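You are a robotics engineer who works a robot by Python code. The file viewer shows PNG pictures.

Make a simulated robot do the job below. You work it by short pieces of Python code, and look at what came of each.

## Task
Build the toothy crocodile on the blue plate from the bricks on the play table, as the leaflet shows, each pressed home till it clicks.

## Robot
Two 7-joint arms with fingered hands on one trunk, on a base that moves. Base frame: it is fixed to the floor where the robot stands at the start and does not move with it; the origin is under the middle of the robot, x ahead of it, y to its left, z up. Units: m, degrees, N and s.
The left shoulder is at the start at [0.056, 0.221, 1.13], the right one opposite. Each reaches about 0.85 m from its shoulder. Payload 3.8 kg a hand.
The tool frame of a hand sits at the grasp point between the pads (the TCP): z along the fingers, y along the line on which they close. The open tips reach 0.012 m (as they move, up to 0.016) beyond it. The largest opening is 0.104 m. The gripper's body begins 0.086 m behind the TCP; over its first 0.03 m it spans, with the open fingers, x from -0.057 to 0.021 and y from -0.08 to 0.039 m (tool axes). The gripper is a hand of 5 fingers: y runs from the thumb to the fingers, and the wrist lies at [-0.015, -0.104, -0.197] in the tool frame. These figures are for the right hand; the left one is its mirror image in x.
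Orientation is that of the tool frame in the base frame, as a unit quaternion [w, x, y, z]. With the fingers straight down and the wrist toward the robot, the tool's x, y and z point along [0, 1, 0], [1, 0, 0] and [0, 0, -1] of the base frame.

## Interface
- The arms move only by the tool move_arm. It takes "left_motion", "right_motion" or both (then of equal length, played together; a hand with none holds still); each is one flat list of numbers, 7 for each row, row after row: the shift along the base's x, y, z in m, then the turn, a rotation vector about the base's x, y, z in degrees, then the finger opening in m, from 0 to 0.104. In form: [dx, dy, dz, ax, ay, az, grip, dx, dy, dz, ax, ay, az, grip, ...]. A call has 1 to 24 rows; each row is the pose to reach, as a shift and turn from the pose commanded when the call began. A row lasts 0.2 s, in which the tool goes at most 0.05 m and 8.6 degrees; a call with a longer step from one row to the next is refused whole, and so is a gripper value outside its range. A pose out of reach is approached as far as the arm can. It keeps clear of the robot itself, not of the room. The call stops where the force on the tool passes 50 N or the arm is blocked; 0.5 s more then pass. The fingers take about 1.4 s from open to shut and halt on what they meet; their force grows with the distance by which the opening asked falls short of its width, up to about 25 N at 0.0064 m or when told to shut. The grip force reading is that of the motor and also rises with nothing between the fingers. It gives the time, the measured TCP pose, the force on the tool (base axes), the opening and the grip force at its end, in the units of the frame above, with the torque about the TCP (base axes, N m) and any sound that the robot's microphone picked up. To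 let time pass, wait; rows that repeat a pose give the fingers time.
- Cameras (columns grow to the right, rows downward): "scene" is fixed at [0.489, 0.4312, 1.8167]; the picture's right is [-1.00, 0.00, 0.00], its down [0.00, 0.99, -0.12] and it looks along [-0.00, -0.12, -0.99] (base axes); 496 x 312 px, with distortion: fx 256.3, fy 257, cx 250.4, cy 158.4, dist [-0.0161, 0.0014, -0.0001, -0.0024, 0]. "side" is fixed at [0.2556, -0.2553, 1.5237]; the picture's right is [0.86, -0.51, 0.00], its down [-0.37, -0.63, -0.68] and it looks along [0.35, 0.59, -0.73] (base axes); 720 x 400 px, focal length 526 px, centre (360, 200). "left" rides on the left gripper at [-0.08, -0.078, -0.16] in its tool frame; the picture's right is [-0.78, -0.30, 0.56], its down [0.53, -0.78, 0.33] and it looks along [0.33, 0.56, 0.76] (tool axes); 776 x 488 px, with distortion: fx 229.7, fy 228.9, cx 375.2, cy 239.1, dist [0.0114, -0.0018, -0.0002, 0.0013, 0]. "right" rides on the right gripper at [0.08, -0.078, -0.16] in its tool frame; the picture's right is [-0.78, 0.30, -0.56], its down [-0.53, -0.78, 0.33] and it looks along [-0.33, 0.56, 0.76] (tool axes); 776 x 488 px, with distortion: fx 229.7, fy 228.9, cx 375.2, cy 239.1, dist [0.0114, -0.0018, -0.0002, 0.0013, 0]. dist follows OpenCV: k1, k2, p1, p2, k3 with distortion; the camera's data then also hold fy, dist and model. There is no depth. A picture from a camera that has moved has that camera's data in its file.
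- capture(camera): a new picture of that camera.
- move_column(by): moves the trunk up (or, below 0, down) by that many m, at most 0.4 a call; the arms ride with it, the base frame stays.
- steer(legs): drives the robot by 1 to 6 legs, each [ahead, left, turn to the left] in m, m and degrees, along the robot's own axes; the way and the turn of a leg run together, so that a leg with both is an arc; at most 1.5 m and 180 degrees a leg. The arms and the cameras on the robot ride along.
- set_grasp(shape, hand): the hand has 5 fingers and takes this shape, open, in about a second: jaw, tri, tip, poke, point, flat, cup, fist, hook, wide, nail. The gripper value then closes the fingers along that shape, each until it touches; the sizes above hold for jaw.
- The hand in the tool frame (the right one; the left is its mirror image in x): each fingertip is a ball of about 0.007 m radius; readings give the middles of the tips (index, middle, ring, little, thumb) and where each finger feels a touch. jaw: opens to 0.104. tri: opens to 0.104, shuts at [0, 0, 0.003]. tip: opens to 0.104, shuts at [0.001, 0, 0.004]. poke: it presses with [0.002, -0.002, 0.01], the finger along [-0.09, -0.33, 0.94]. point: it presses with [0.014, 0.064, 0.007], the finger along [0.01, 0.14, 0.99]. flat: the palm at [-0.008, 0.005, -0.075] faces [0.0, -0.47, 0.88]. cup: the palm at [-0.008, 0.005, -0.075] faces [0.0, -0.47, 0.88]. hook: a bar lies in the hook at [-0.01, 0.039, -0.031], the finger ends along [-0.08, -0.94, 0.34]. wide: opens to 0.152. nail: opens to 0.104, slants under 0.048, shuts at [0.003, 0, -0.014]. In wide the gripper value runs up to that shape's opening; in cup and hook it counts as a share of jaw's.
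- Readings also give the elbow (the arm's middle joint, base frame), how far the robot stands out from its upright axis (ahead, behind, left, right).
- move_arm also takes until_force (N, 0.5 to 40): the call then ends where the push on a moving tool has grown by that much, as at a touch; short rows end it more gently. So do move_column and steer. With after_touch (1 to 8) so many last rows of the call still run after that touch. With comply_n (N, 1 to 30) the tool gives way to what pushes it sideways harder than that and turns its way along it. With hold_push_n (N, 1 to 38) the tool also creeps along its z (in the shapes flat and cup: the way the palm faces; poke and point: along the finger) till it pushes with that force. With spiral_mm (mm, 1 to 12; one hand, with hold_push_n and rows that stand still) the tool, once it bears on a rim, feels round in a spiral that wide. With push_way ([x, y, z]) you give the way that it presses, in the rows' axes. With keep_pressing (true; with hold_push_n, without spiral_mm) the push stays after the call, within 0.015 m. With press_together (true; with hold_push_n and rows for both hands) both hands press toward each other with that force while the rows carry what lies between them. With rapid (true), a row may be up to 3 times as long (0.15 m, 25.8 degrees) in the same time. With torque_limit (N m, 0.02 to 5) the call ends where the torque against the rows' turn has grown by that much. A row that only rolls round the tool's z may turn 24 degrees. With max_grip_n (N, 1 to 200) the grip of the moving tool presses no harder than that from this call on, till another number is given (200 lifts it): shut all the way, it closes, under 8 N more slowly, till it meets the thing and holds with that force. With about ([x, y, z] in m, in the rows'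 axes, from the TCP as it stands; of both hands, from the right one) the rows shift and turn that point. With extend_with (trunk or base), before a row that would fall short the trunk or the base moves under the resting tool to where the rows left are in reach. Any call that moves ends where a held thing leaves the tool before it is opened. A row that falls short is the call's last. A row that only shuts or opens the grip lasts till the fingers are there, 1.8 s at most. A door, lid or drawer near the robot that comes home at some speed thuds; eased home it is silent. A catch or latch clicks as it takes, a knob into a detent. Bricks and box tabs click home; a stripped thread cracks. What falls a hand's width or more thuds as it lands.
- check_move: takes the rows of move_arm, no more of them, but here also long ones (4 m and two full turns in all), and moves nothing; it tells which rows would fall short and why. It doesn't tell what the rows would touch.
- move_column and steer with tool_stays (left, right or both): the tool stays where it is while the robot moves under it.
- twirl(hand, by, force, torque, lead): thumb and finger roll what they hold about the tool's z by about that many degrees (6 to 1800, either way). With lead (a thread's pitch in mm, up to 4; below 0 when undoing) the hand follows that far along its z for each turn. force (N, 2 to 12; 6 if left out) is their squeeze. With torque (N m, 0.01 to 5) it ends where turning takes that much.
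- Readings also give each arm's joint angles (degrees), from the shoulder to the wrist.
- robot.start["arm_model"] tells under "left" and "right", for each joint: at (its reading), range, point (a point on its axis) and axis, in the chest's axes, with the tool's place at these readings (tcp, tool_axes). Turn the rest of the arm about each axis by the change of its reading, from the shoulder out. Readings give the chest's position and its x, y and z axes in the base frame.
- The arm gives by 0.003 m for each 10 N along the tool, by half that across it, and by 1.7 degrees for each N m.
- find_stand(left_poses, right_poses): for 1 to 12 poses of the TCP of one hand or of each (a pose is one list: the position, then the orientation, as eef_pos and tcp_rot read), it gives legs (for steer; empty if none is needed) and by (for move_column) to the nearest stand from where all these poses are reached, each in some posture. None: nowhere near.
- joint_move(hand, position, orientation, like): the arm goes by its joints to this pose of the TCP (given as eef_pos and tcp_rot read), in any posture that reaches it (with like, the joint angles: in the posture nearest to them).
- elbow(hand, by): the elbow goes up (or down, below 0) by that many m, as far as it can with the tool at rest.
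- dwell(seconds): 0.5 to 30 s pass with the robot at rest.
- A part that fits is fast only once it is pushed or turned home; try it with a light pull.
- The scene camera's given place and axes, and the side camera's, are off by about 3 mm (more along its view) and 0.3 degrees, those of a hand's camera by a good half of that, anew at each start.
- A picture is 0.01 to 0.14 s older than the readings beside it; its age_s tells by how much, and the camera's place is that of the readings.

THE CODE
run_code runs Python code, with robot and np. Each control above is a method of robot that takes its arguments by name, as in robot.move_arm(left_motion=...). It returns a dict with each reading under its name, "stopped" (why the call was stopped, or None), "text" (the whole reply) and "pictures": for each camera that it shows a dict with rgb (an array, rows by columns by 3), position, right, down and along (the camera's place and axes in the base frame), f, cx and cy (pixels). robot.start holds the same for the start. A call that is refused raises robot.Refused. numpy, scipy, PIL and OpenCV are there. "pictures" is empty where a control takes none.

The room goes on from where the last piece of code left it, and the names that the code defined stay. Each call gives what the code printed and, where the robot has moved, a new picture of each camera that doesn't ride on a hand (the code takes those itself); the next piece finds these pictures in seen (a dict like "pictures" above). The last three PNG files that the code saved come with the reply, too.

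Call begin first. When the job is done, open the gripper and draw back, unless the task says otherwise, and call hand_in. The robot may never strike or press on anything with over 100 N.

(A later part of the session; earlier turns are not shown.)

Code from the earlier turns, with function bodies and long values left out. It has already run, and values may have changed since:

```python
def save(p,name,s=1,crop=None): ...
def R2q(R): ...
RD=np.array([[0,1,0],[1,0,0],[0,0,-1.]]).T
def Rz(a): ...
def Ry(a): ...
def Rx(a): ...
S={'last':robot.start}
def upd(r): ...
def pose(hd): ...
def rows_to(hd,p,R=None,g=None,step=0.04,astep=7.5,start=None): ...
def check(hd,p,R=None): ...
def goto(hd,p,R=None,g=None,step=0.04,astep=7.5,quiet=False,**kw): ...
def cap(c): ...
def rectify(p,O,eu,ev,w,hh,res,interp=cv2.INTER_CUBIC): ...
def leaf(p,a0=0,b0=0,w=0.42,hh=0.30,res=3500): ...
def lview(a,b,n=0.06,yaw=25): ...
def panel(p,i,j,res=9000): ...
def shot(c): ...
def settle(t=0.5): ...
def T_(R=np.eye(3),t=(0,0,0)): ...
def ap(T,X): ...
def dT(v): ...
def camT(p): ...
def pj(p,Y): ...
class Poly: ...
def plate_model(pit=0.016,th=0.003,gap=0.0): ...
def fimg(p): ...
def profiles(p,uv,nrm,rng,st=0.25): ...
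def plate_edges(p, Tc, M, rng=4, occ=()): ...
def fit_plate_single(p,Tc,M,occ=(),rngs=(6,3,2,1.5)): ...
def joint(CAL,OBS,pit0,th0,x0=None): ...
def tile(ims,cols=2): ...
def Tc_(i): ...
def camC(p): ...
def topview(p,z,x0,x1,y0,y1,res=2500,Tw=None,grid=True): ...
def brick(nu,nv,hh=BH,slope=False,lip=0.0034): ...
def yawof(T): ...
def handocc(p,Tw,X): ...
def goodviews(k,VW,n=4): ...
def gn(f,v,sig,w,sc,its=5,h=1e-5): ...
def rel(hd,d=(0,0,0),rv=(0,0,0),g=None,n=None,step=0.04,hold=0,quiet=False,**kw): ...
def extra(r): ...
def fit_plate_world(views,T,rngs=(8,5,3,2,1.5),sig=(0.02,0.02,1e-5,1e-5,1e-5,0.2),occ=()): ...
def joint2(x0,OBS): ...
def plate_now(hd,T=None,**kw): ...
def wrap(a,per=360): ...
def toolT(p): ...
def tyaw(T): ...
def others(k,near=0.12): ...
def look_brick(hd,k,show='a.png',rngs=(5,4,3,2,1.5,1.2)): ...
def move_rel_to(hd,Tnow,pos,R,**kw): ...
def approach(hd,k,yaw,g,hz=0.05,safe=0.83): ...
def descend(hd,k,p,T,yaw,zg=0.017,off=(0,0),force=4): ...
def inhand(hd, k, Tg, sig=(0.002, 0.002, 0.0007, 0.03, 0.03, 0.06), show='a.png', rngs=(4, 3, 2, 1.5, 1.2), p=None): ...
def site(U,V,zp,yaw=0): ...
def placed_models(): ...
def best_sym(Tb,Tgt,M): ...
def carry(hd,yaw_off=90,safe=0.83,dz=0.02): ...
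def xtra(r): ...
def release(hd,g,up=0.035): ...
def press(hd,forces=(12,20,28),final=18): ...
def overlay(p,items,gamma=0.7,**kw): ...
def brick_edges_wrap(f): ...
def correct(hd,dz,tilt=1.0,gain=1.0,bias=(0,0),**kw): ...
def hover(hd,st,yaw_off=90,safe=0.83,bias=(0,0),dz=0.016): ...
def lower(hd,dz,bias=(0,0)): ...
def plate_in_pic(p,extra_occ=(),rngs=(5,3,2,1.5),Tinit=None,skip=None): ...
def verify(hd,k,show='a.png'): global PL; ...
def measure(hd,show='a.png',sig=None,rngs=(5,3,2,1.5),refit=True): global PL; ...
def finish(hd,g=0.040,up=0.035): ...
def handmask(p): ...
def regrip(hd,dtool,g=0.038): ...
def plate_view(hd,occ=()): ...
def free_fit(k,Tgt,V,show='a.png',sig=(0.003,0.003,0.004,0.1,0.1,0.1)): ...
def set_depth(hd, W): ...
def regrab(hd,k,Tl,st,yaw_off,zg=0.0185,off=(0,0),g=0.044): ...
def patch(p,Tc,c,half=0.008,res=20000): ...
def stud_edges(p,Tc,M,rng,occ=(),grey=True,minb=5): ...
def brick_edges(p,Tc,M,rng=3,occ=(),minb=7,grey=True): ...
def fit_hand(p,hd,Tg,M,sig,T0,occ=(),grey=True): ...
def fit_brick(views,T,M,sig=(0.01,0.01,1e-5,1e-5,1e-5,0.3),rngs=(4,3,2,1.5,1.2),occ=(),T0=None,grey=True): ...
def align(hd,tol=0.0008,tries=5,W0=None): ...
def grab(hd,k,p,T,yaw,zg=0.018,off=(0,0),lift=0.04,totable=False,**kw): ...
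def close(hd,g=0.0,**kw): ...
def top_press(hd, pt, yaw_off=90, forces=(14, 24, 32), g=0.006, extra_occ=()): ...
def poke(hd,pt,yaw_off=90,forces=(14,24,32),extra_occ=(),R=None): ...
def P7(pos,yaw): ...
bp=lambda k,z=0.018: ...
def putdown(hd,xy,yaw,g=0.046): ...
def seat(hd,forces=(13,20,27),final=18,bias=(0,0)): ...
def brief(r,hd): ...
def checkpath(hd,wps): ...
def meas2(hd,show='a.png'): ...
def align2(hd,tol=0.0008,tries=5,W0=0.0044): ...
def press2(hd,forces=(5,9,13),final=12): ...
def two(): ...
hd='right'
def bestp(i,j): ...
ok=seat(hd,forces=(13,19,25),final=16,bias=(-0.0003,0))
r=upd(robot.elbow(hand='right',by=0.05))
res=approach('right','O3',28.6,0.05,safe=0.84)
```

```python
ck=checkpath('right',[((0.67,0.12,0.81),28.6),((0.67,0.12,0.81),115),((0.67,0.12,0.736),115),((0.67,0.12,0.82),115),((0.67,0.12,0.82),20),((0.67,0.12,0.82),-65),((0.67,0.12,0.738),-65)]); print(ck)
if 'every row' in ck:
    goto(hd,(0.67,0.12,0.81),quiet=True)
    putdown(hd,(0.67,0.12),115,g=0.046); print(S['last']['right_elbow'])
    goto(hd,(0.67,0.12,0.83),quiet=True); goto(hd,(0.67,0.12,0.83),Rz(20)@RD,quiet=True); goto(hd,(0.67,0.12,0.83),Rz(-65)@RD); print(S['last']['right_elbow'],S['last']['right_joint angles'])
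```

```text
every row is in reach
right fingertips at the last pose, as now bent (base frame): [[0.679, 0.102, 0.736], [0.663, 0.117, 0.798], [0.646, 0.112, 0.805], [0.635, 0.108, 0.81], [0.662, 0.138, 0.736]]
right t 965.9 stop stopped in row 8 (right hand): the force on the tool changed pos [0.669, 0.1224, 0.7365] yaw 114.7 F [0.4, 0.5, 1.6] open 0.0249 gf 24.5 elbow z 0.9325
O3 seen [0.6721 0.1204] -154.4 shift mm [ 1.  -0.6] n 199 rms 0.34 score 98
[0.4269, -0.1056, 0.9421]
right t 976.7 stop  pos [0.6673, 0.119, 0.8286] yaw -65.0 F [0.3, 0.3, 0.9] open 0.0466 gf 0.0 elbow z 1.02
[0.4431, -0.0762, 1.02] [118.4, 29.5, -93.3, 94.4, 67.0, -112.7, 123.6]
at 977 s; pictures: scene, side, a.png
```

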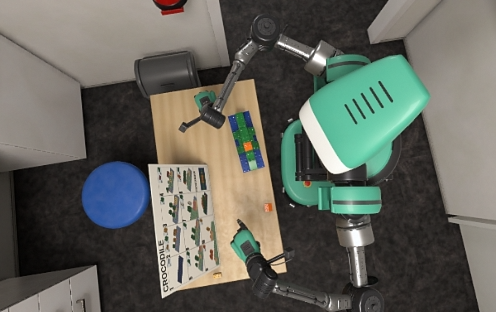

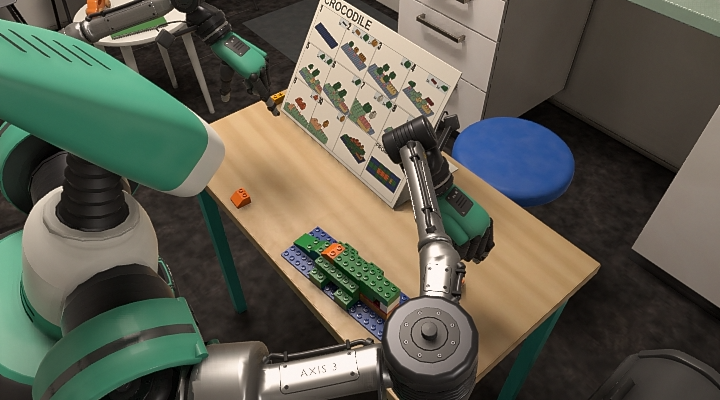

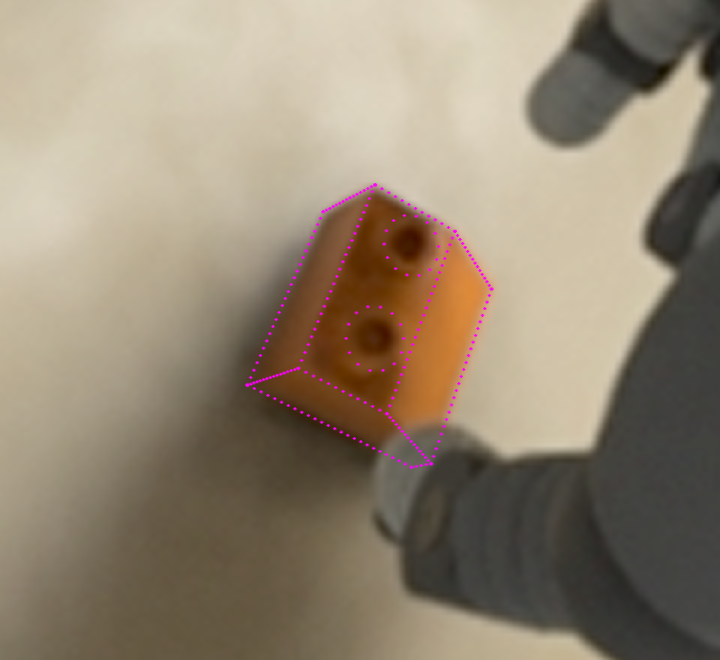

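```python
res=approach('right','O3',-64.4,0.05,safe=0.83)
if res:
    p,T,inf=res; print(S['last']['right_elbow'])
    if inf['rms']<0.45:
        h=grab('right','O3',p,T,-64.4,zg=0.0168,off=(-0.0025,0)); print(S['last']['right_elbow'])
        if h:
            goto(hd,(0.67,0.12,0.87),quiet=True); goto(hd,(0.66,0.12,0.87),Rz(15)@RD,astep=6,quiet=True)
            h=hover('right',site(2,0,9),bias=(-0.0025,0),dz=0.016,safe=0.87); print(S['last']['right_elbow'])
```

```text
right t 978.1 stop  pos [0.6703, 0.1188, 0.7712] yaw -64.3 F [0.6, -0.5, 0.5] open 0.0497 gf 0.0 elbow z 1.026
O3 seen [0.6715 0.122 ] -154.1 shift mm [-0.6  1.6] n 207 rms 0.17 score 121
[0.4445, -0.0771, 1.026]
right t 980.7 stop  pos [0.6687, 0.1232, 0.7375] yaw -64.3 F [-0.9, -0.1, 0.3] open 0.0497 gf 0.0 elbow z 1.0127
O3 seen [0.6721 0.122 ] -153.9 shift mm [0.6 0. ] n 219 rms 0.24 score 116
   grip error [-0.4  1.6 -1.2]
O3 seen [0.6732 0.1227] -154.2 shift mm [1.7 0.7] n 222 rms 0.27 score 113
   grip error [-0.7 -0.3 -1.7]
O3 seen [0.6742 0.123 ] -154.2 shift mm [2.7 1. ] n 219 rms 0.27 score 115
   grip error [ 0.1 -0.  -1.3]
right t 985.6 stop  pos [0.6692, 0.1211, 0.7374] yaw -64.3 F [0.9, -0.2, 0.0] open 0.0238 gf 25.1 elbow z 1.0116
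tips [[-0.0005, 0.0178, 0.004], [-0.0082, -0.0042, -0.056], [-0.0003, -0.022, 0.0027]] touch [[-0.0004, 0.0151, 0.0036], None, None, None, [0.0005, -0.0169, 0.0037]]
right t 987.0 stop  pos [0.6693, 0.1225, 0.7779] yaw -64.3 F [-0.1, -0.8, -0.4] open 0.0238 gf 25.1 elbow z 1.0287
in hand [ 2.4 -2.4 15.6] tilt [-0.6 -0.1] yaw -89.4 n 170 rms 0.23 sd [0.25 0.28 0.2 ] [0.9 0.9 0.7]
[0.4459, -0.0672, 1.0287]
right t 995.5 stop  pos [0.5215, 0.1974, 0.8334] yaw 14.7 F [-0.1, 0.0, -0.6] open 0.023 gf 25.0 elbow z 1.0781
 off UVW [-0.8  1.3 32.5] rot [-0.2  0.6  0.5] | plate 1841 0.27 [0.9 0.2 1.4] -74.6 | hand [ 2.1 -2.1 15.6] 165 0.27
 off UVW [-2.8 -0.  14.7] rot [ 0.2  0.7 -0.4] | plate 1672 0.28 [-1.5 -0.7 -0.6] -74.6 | hand [ 2.7 -2.1 15.6] 162 0.25
[0.3717, -0.1611, 1.0664]
at 998 s; pictures: scene, side, b.png, a.png
```

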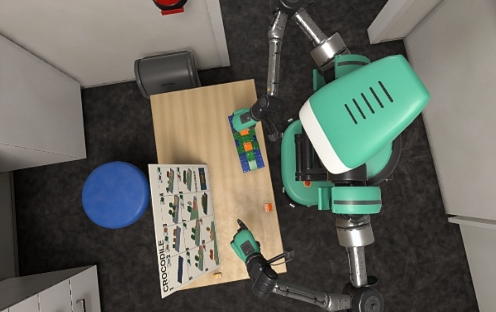

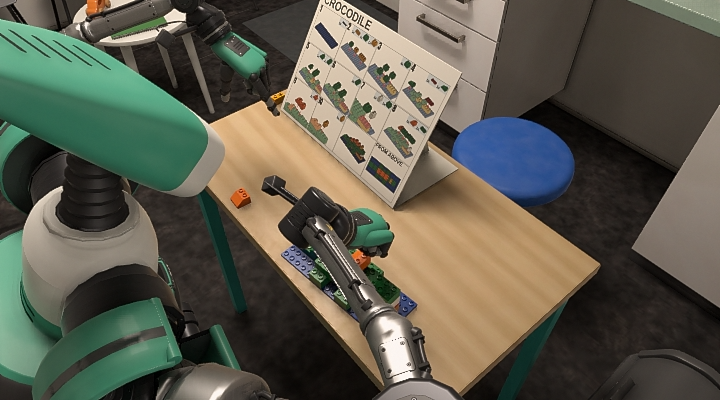

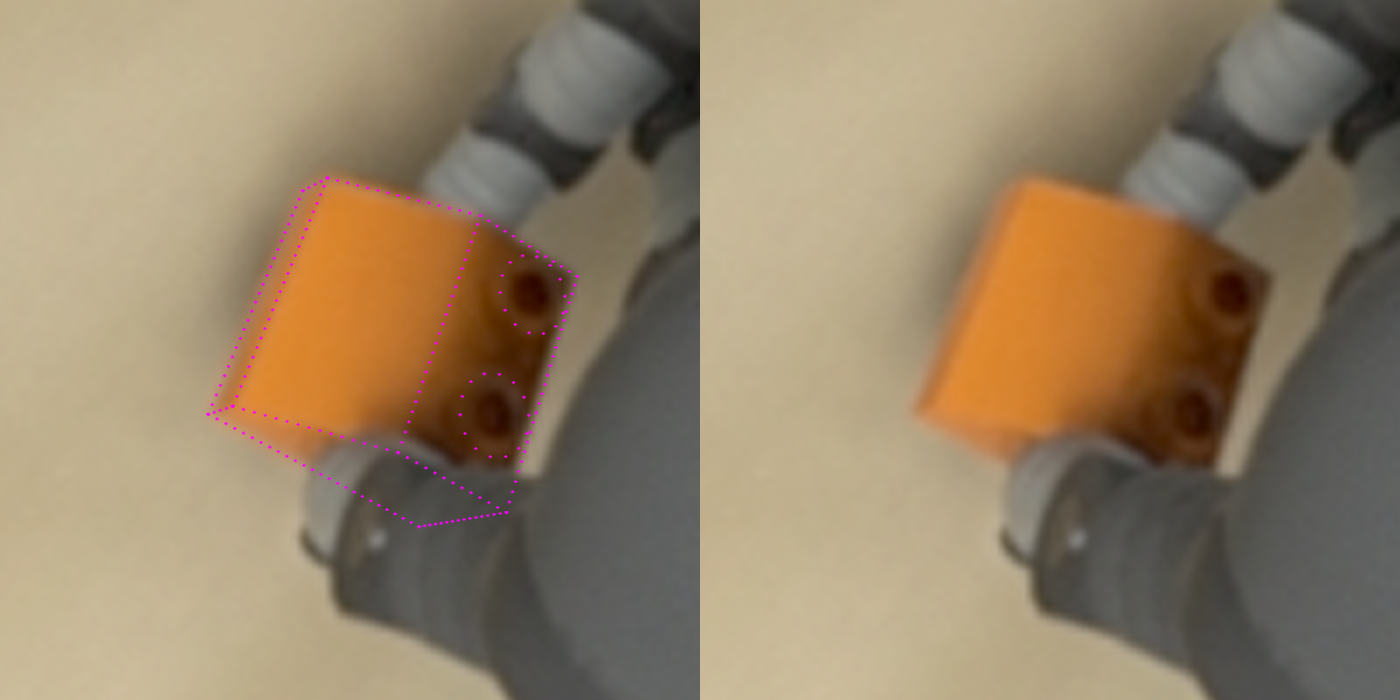

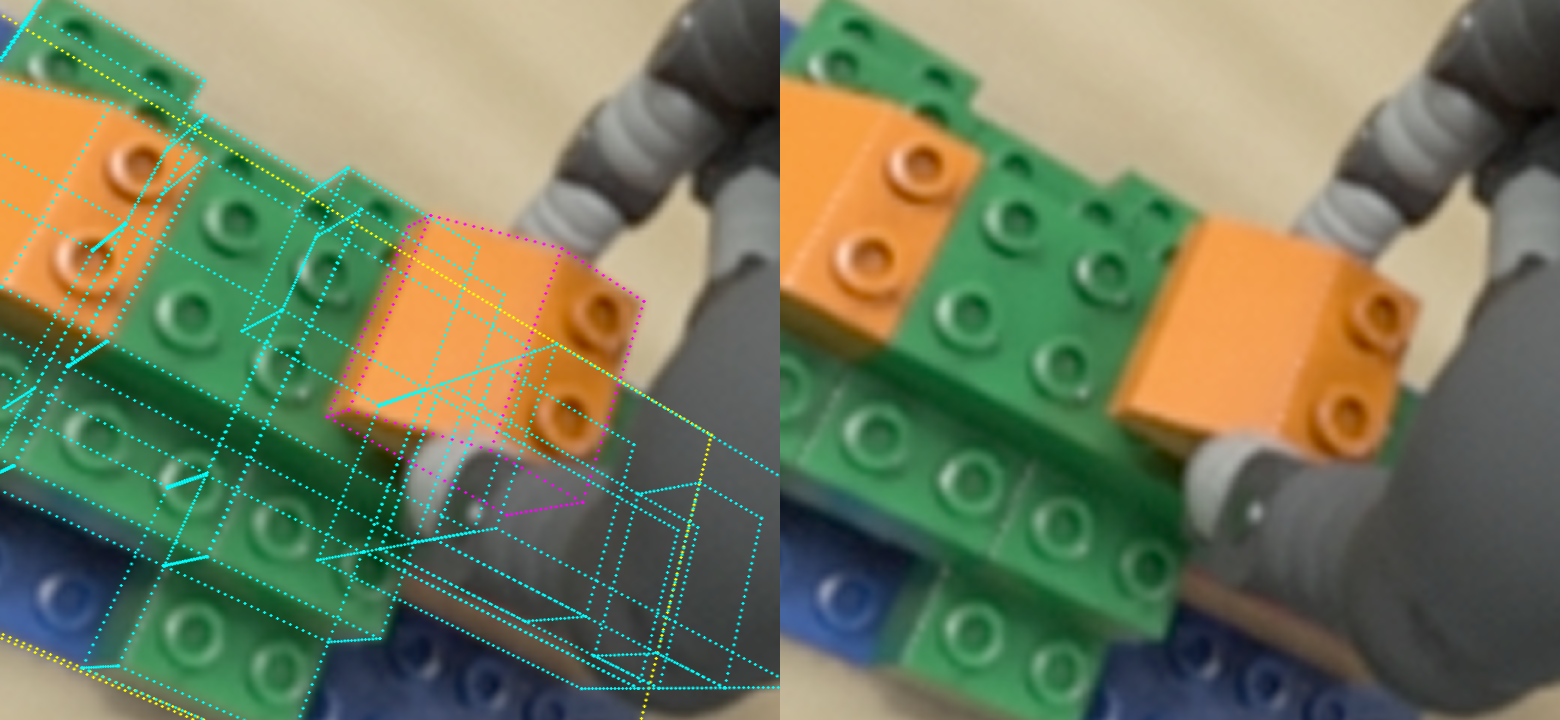

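```python
def land(hd,bU):
    correct(hd,0.0078,tilt=0.3,quiet=True,step=0.003,until_force=3,bias=(bU,0)); settle(); h=measure(hd,show=None)
    for i in range(2):
        if abs(h['d'][0]-bU)>0.0007 or abs(h['d'][1])>0.001:
            correct(hd,0.0075,tilt=0.0,gain=0.8,quiet=True,until_force=3,bias=(bU,0)); settle(); h=measure(hd,show=None)
    r=rel(hd,(0,0,-0.008),n=8,until_force=3); settle(); return measure(hd)
h=land(hd,-0.0009)
ok=False
if h['d'][2]<0.0052:
    if h['d'][2]>0.0047: set_depth(hd,0.0044); h=measure(hd)
    if align(hd,W0=0.0044): ok=press(hd,(13,19,25),16)
print(ok)
```

```text
off UVW [ 0.4 -0.3  8.8] rot [ 0.2  0.3 -0.4] | plate 1612 0.27 [ 1.7  1.7 -0.1] -74.6 | hand [ 2.7 -2.1 15.6] 163 0.24
 off UVW [ 0.2 -0.   6.8] rot [0.1 0.3 0.2] | plate 1605 0.27 [-0.1 -1.6  1. ] -74.5 | hand [ 2.6 -2.1 15.6] 163 0.21
 off UVW [-1.1 -0.3  7.1] rot [0.2 0.2 0.2] | plate 1619 0.28 [-0.2  0.3  0.4] -74.5 | hand [ 2.6 -2.1 15.6] 164 0.22
right t 1003.5 stop stopped in row 7 (right hand): the force on the tool changed pos [0.5192, 0.1975, 0.8051] yaw 15.2 F [0.9, -0.7, 1.8] open 0.0229 gf 25.2 elbow z 1.0677
 off UVW [-1.   0.7  3.5] rot [0.3 0.3 0.4] | plate 1629 0.28 [-0.8  0.2 -0.3] -74.7 | hand [ 2.5 -2.  15.5] 166 0.24
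 off UVW [0.4 0.2 3. ] rot [0.3 0.2 0.1] | plate 1561 0.27 [0.7 0.  1.1] -74.8 | hand [ 2.3 -2.  15.5] 164 0.25
right t 1007.1 stop  pos [0.5197, 0.195, 0.7992] yaw 14.6 F [-0.2, -1.8, 11.6] open 0.023 gf 24.8 elbow z 1.0639
   heard: click moment [-0.02, 0.05, -0.03]
right t 1008.5 stop  pos [0.5198, 0.1952, 0.7989] yaw 14.6 F [-1.4, -3.0, 15.3] open 0.023 gf 25.0 elbow z 1.0645
   heard: None
 off UVW [ 1.   0.8 -1.3] rot [0.9 0.7 0.5] | plate 1574 0.27 [-0.7  0.7  0.7] -74.6 | hand [ 1.6 -1.6 15.4] 128 0.29
True
at 1009 s; pictures: scene, side, a.png
```

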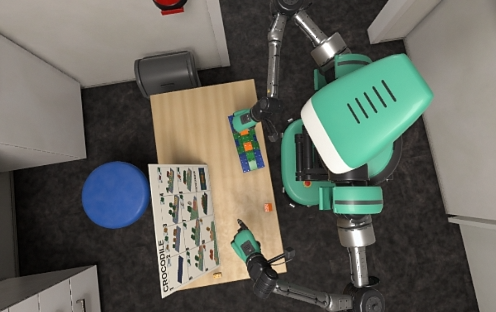

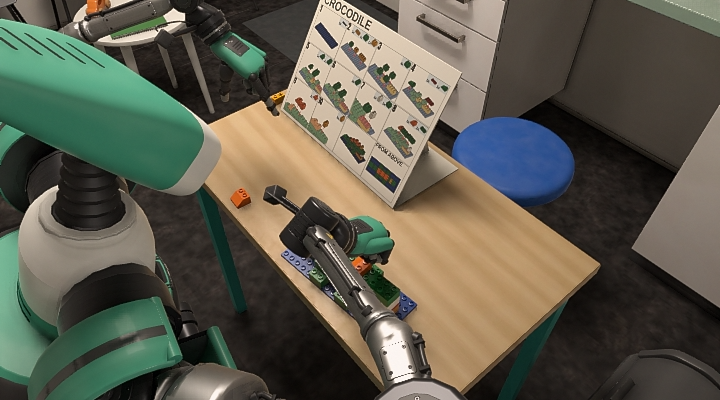

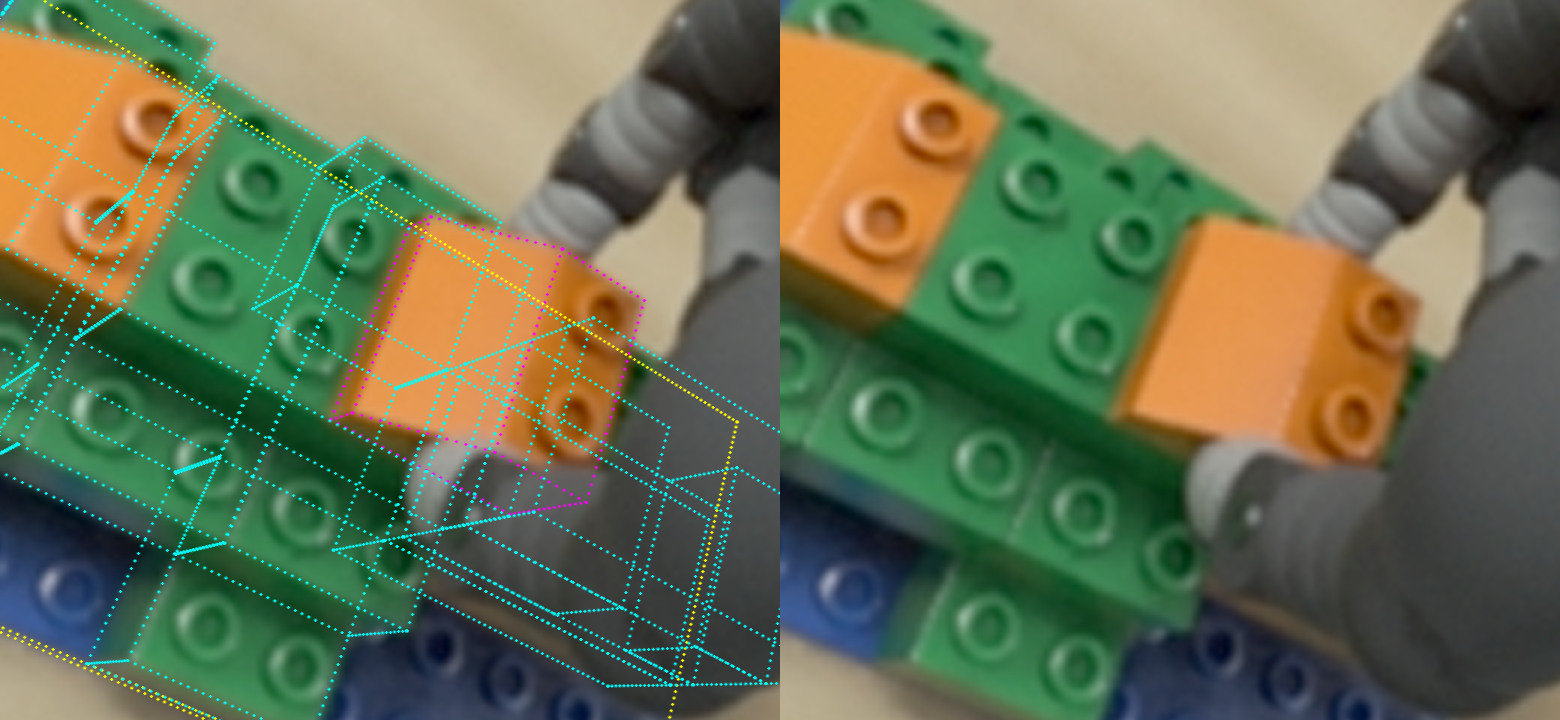

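```python
p=finish(hd,g=0.036)
goto(hd,pose(hd)[0]*[1,1,0]+[0,0,0.88],quiet=True)
print('R',checkpath('right',[((0.50,0.25,0.88),80),((0.419,0.509,0.84),95.5),((0.419,0.509,0.738),95.5)]))
print('L',checkpath('left',[((0.48,0.56,0.86),0),((0.45,0.52,0.84),50),((0.419,0.509,0.84),95.5),((0.419,0.509,0.738),95.5),((0.419,0.509,0.87),95.5),((0.50,0.35,0.87),60),((0.51,0.228,0.87),15),((0.51,0.228,0.80),15)]))
print(S['last']['chest position'],S['last']['trunk travel left (down, up)'],S['last']['left_joint angles'])
```

```text
right t 1011.4 stop  pos [0.5205, 0.1966, 0.7986] yaw 14.7 F [-0.2, -0.2, -0.3] open 0.037 gf 0.1 elbow z 1.0657
{}
verify O3 height off -0.00 mm rot [ 0.2  0.2 -0. ] n 233 rms 0.29 | plate [0.5105 0.2284] -74.56 1905 0.33
R every row is in reach
right fingertips at the last pose, as now bent (base frame): [[0.419, 0.534, 0.733], [0.43, 0.507, 0.784], [0.447, 0.504, 0.792], [0.459, 0.505, 0.799], [0.424, 0.483, 0.734]]
L left hand would fall short: row 1, 2, 3, 4, 5, 6, 7 (row 1: joint 4 at its end (1 is at the shoulder); short by 0.01 m and 11.0 degrees; another posture of the arm reaches the last pose; with extend_with the robot looks for a place from which the rows are in reach)
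left fingertips at the last pose, as now bent (base frame): [[0.566, 0.244, 0.797], [0.503, 0.236, 0.846], [0.496, 0.251, 0.854], [0.492, 0.261, 0.861], [0.451, 0.213, 0.797]]
[0.1396, 0.2625, 1.0009] [-0.088, 0.369] [118.1, 101.4, -80.7, 122.0, 117.9, -74.0, -33.6]
at 1015 s; pictures: scene, side, c.png
```

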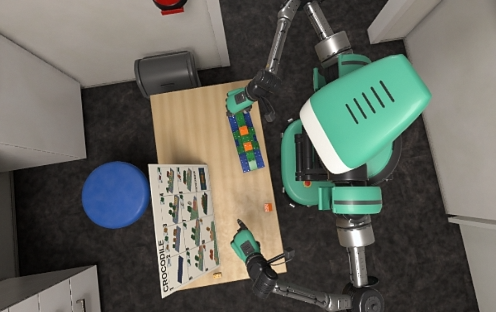

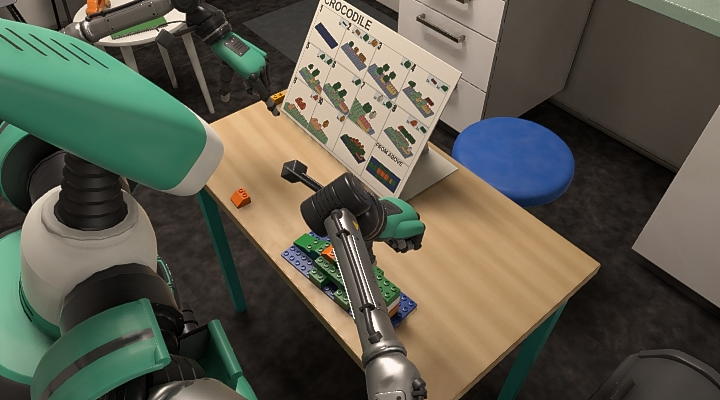

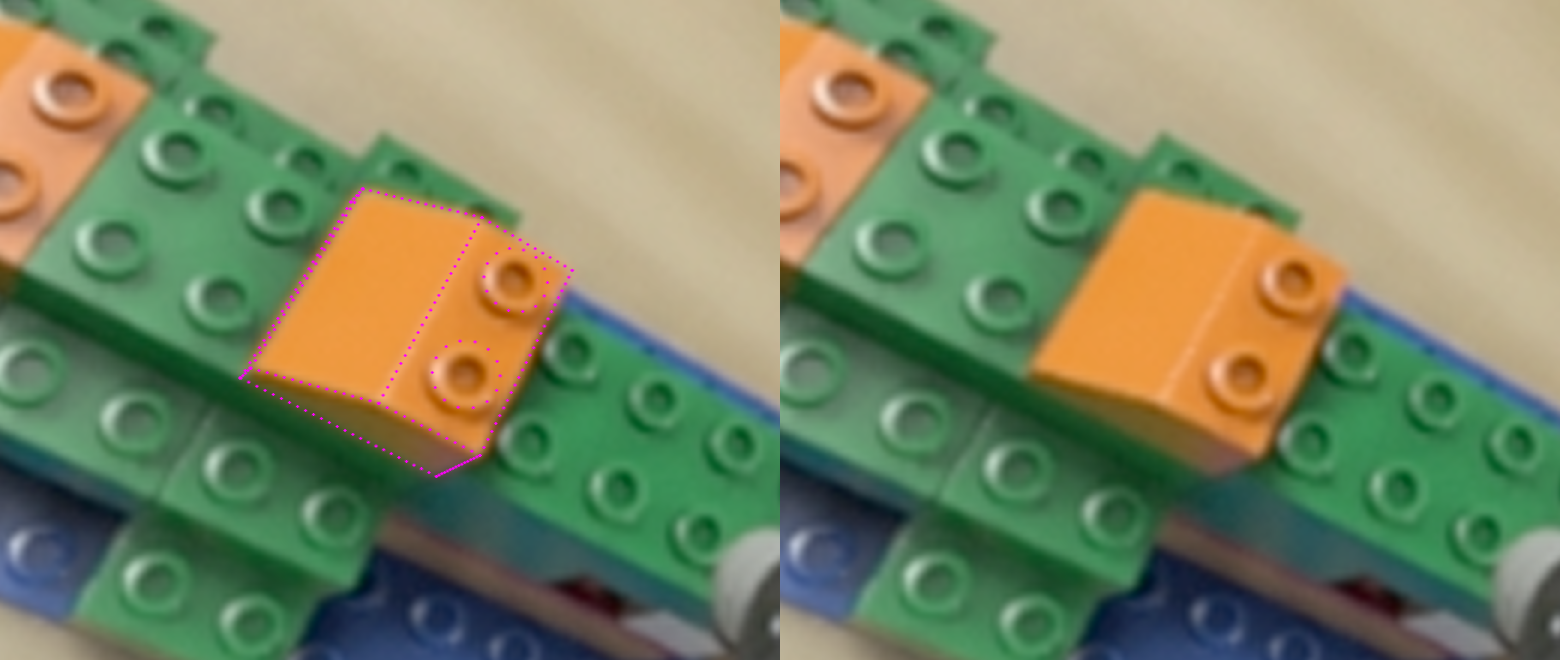

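```python
ck=checkpath('left',[((0.50,0.78,0.87),-30),((0.50,0.82,0.87),5)]); print(ck)
if 'every row' in ck:
    goto('left',(0.50,0.78,0.87),Rz(-30)@RD,g=0.05,quiet=True); goto('left',(0.50,0.82,0.87),Rz(5)@RD)
    goto(hd,(0.50,0.25,0.88),Rz(80)@RD,g=0.05,quiet=True); print(S['last']['right_elbow'])
    goto(hd,(0.419,0.509,0.84),Rz(95.5)@RD,step=0.03); print(S['last']['right_elbow'])
```

```text
every row is in reach
left fingertips at the last pose, as now bent (base frame): [[0.558, 0.826, 0.867], [0.495, 0.829, 0.916], [0.49, 0.845, 0.924], [0.488, 0.856, 0.931], [0.44, 0.815, 0.867]]
left t 1018.0 stop  pos [0.5001, 0.8201, 0.8712] yaw 4.8 F [-0.1, -0.4, -0.4] open 0.0493 gf 0.0 elbow z 0.9911
[0.3811, -0.1568, 1.0542]
right t 1022.6 stop  pos [0.4194, 0.5075, 0.8396] yaw 95.2 F [-0.6, 0.7, -0.3] open 0.0489 gf 0.0 elbow z 1.0667
[0.4585, 0.0775, 1.0667]
at 1023 s; pictures: scene, side
```

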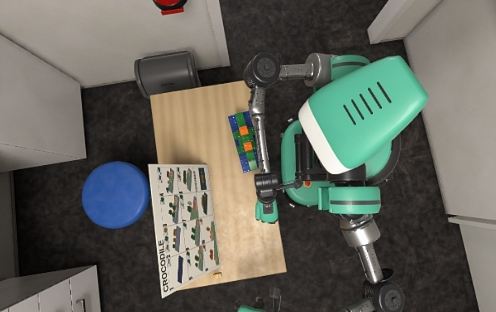

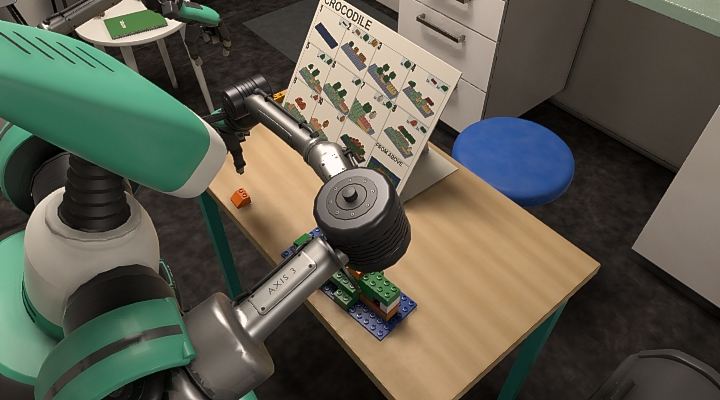

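```python
res=approach('right','O1',95.5,0.05,safe=0.84)
if res:
    p,T,inf=res; print(S['last']['right_elbow'])
    if inf['rms']<0.45:
        h=grab('right','O1',p,T,95.5,zg=0.0168,off=(-0.0025,0)); print(S['last']['right_elbow'])
        if h:
            goto(hd,(0.42,0.50,0.87),quiet=True); goto(hd,(0.50,0.26,0.87),Rz(70)@RD,astep=6,quiet=True); goto(hd,(0.51,0.228,0.87),Rz(15)@RD,astep=6,quiet=True)
            h=hover('right',site(0,0,9),bias=(-0.002,0),dz=0.02,safe=0.87); print(S['last']['right_elbow'])
```

```text
right t 1024.1 stop  pos [0.4205, 0.5078, 0.7702] yaw 95.5 F [0.3, -0.2, -0.3] open 0.0489 gf 0.1 elbow z 1.0092
O1 seen [0.4189 0.5068] 5.6 shift mm [ 0.1 -2.1] n 216 rms 0.27 score 114
[0.4653, 0.0798, 1.0146]
right t 1026.9 stop  pos [0.4179, 0.5085, 0.7387] yaw 95.6 F [-0.4, -0.5, 0.5] open 0.0489 gf 0.0 elbow z 0.9582
O1 seen [0.419  0.5082] 5.7 shift mm [0.1 1.4] n 208 rms 0.18 score 106
   grip error [-0.6 -1.3 -0. ]
right t 1029.5 stop  pos [0.4177, 0.5087, 0.7386] yaw 95.6 F [-0.5, 0.7, 0.2] open 0.0212 gf 24.3 elbow z 0.9613
tips [[0.0, 0.0162, 0.0041], [-0.008, -0.0026, -0.0546], [0.0017, -0.0227, 0.0024]] touch [[0.0001, 0.0137, 0.004], None, None, None, [0.0015, -0.0184, 0.003]]
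right t 1031.0 stop  pos [0.4182, 0.5098, 0.7804] yaw 95.6 F [0.0, 0.3, 0.6] open 0.0212 gf 25.0 elbow z 0.9809
in hand [ 1.5 -4.2 16.8] tilt [0.4 1.1] yaw -90.7 n 116 rms 0.34 sd [0.27 0.3  0.2 ] [1. 1. 1.]
[0.469, 0.0784, 0.9809]
right t 1039.1 stop  pos [0.5144, 0.2282, 0.8364] yaw 16.3 F [0.6, 0.1, -0.2] open 0.0211 gf 25.1 elbow z 1.0188
 off UVW [ 0.4 -0.2 34.6] rot [-0.8 -0.5  0.2] | plate 1647 0.27 [ 0.2 -0.9  0.7] -74.5 | hand [ 1.3 -4.1 16.8] 155 0.35
 off UVW [-1.3  1.1 21.1] rot [-0.2 -0.1 -0.1] | plate 1674 0.27 [-1.   1.3  0.6] -74.6 | hand [ 1.3 -4.1 16.8] 156 0.36
[0.4038, -0.1408, 1.016]
at 1041 s; pictures: scene, side, b.png, a.png
```

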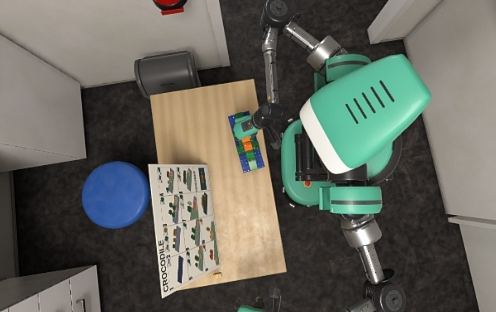

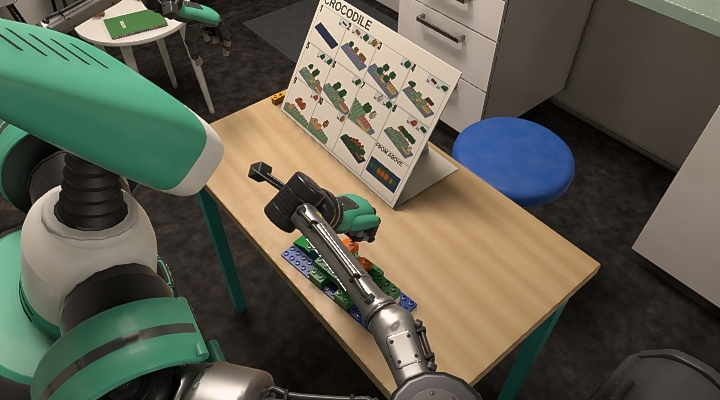

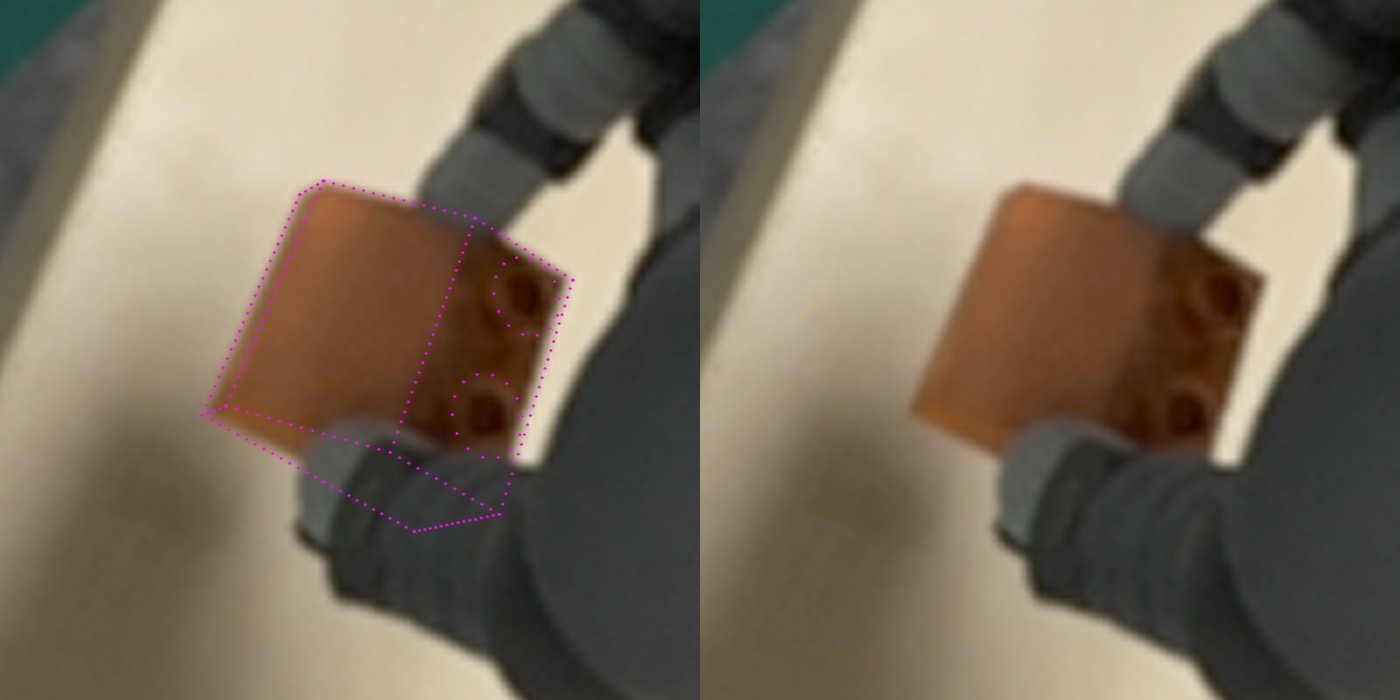

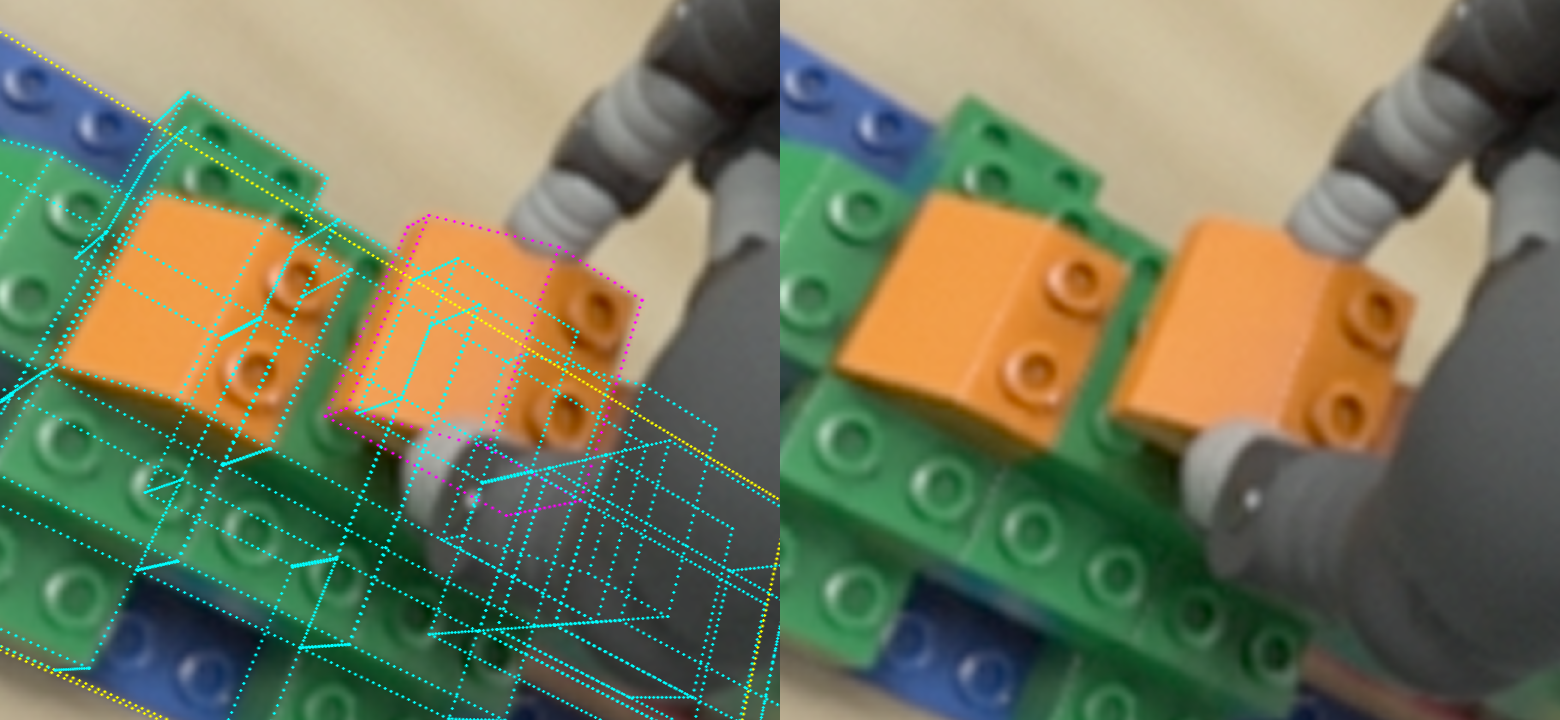

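```python
h=land(hd,-0.0005)
ok=False
if h['d'][2]<0.0052:
    if h['d'][2]>0.0047: set_depth(hd,0.0044); h=measure(hd)
    if align(hd,W0=0.0044): ok=press(hd,(13,19,25),16)
print(ok)
```

```text
off UVW [-0.6 -0.6  7. ] rot [-0.2 -0.2 -0.1] | plate 1558 0.30 [1.3 0.  0.3] -74.5 | hand [ 1.2 -4.1 16.8] 157 0.27
right t 1044.1 stop stopped in row 4 (right hand): the force on the tool changed pos [0.5129, 0.2285, 0.8068] yaw 15.7 F [0.2, 0.2, 0.7] open 0.0217 gf 24.7 elbow z 1.0048
 off UVW [ 0.1 -0.5  4.6] rot [-0.5 -0.5  0.7] | plate 1564 0.32 [ 1.3 -1.2 -0.4] -74.5 | hand [ 1.6 -3.9 16.8] 158 0.30
right t 1046.4 stop  pos [0.5137, 0.2273, 0.8035] yaw 16.1 F [-1.2, -3.3, 11.5] open 0.0213 gf 24.9 elbow z 1.0003
   heard: click moment [-0.04, 0.05, -0.04]
right t 1047.8 stop  pos [0.5137, 0.2275, 0.8031] yaw 16.1 F [-1.5, -4.2, 15.4] open 0.0213 gf 25.1 elbow z 1.0018
   heard: None
 off UVW [ 0.1 -0.3 -0.3] rot [-0.5  0.4  0.1] | plate 1523 0.34 [-1.9  0.9  0.5] -74.5 | hand [ 1.3 -3.6 16.8] 144 0.31
True
at 1048 s; pictures: scene, side, a.png
```

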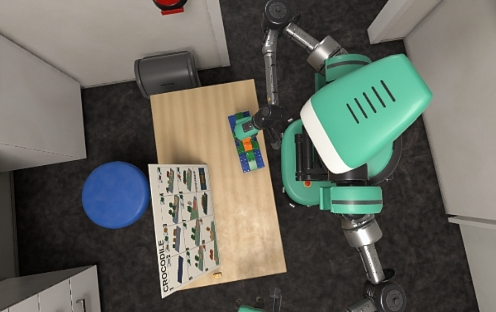

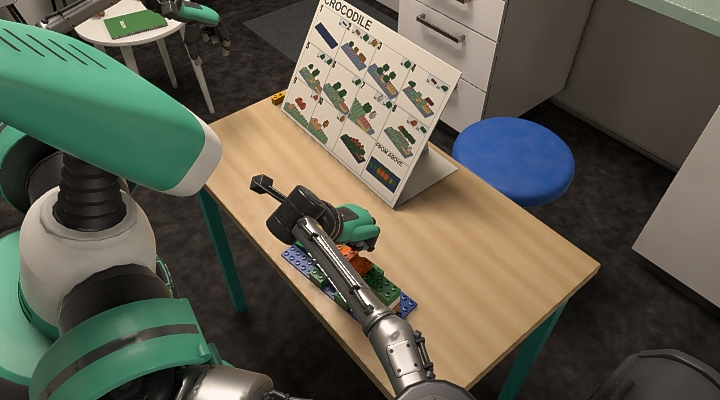

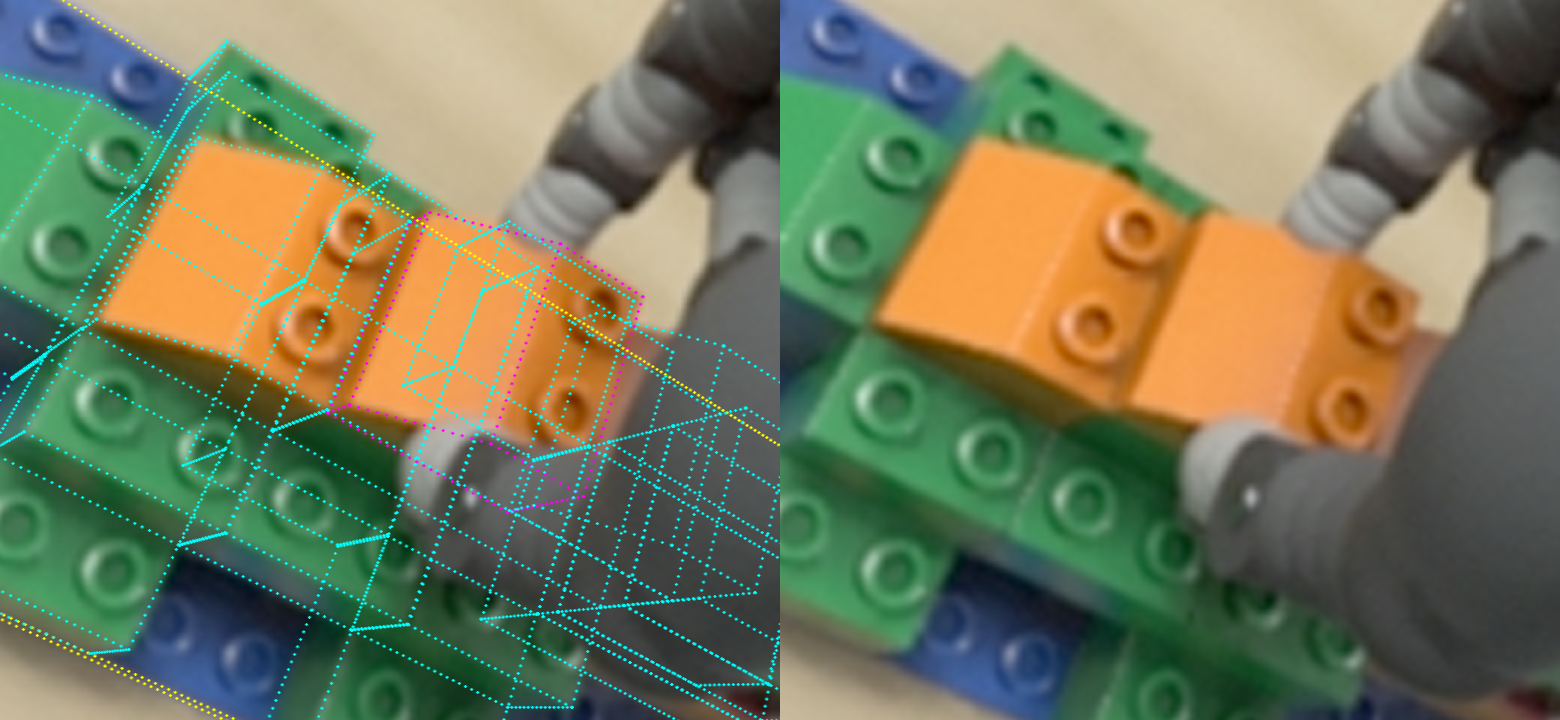

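```python
p=finish(hd,g=0.036)
goto(hd,pose(hd)[0]*[1,1,0]+[0,0,0.89],quiet=True); goto('right',[0.58,-0.10,0.90],Rz(10)@RD,quiet=True)
ck=checkpath('left',[((0.59,0.81,0.80),11),((0.626,0.783,0.775),11),((0.626,0.781,0.737),11)]); print(ck)
hd='left'
goto('left',(0.58,0.81,0.80),Rz(11)@RD,step=0.03); settle()
p,T,inf=look_brick('left','Y12'); save(p,'b.png',2); print(S['last']['left_elbow'],S['last']['left_joint angles'])
```

```text
right t 1050.7 stop  pos [0.514, 0.2297, 0.8031] yaw 16.3 F [-0.4, -0.3, 0.2] open 0.0381 gf 0.0 elbow z 1.0036
{}
verify O1 height off -0.45 mm rot [ 0.  -0.2  0.1] n 233 rms 0.26 | plate [0.5109 0.2305] -74.28 1776 0.31
every row is in reach
left fingertips at the last pose, as now bent (base frame): [[0.658, 0.786, 0.733], [0.621, 0.788, 0.784], [0.615, 0.803, 0.792], [0.611, 0.814, 0.799], [0.594, 0.773, 0.734]]
left t 1058.4 stop  pos [0.5822, 0.8067, 0.8005] yaw 11.1 F [-1.0, -0.1, 0.0] open 0.0493 gf 0.0 elbow z 0.993
Y12 seen [0.6282 0.7805] 13.1 shift mm [ 1.7 -0.4] n 183 rms 0.26 score 118
[0.1464, 0.7738, 0.9899] [105.6, 101.5, -84.0, 102.2, 82.5, -55.1, 14.3]
at 1059 s; pictures: scene, side, c.png, a.png, b.png
```

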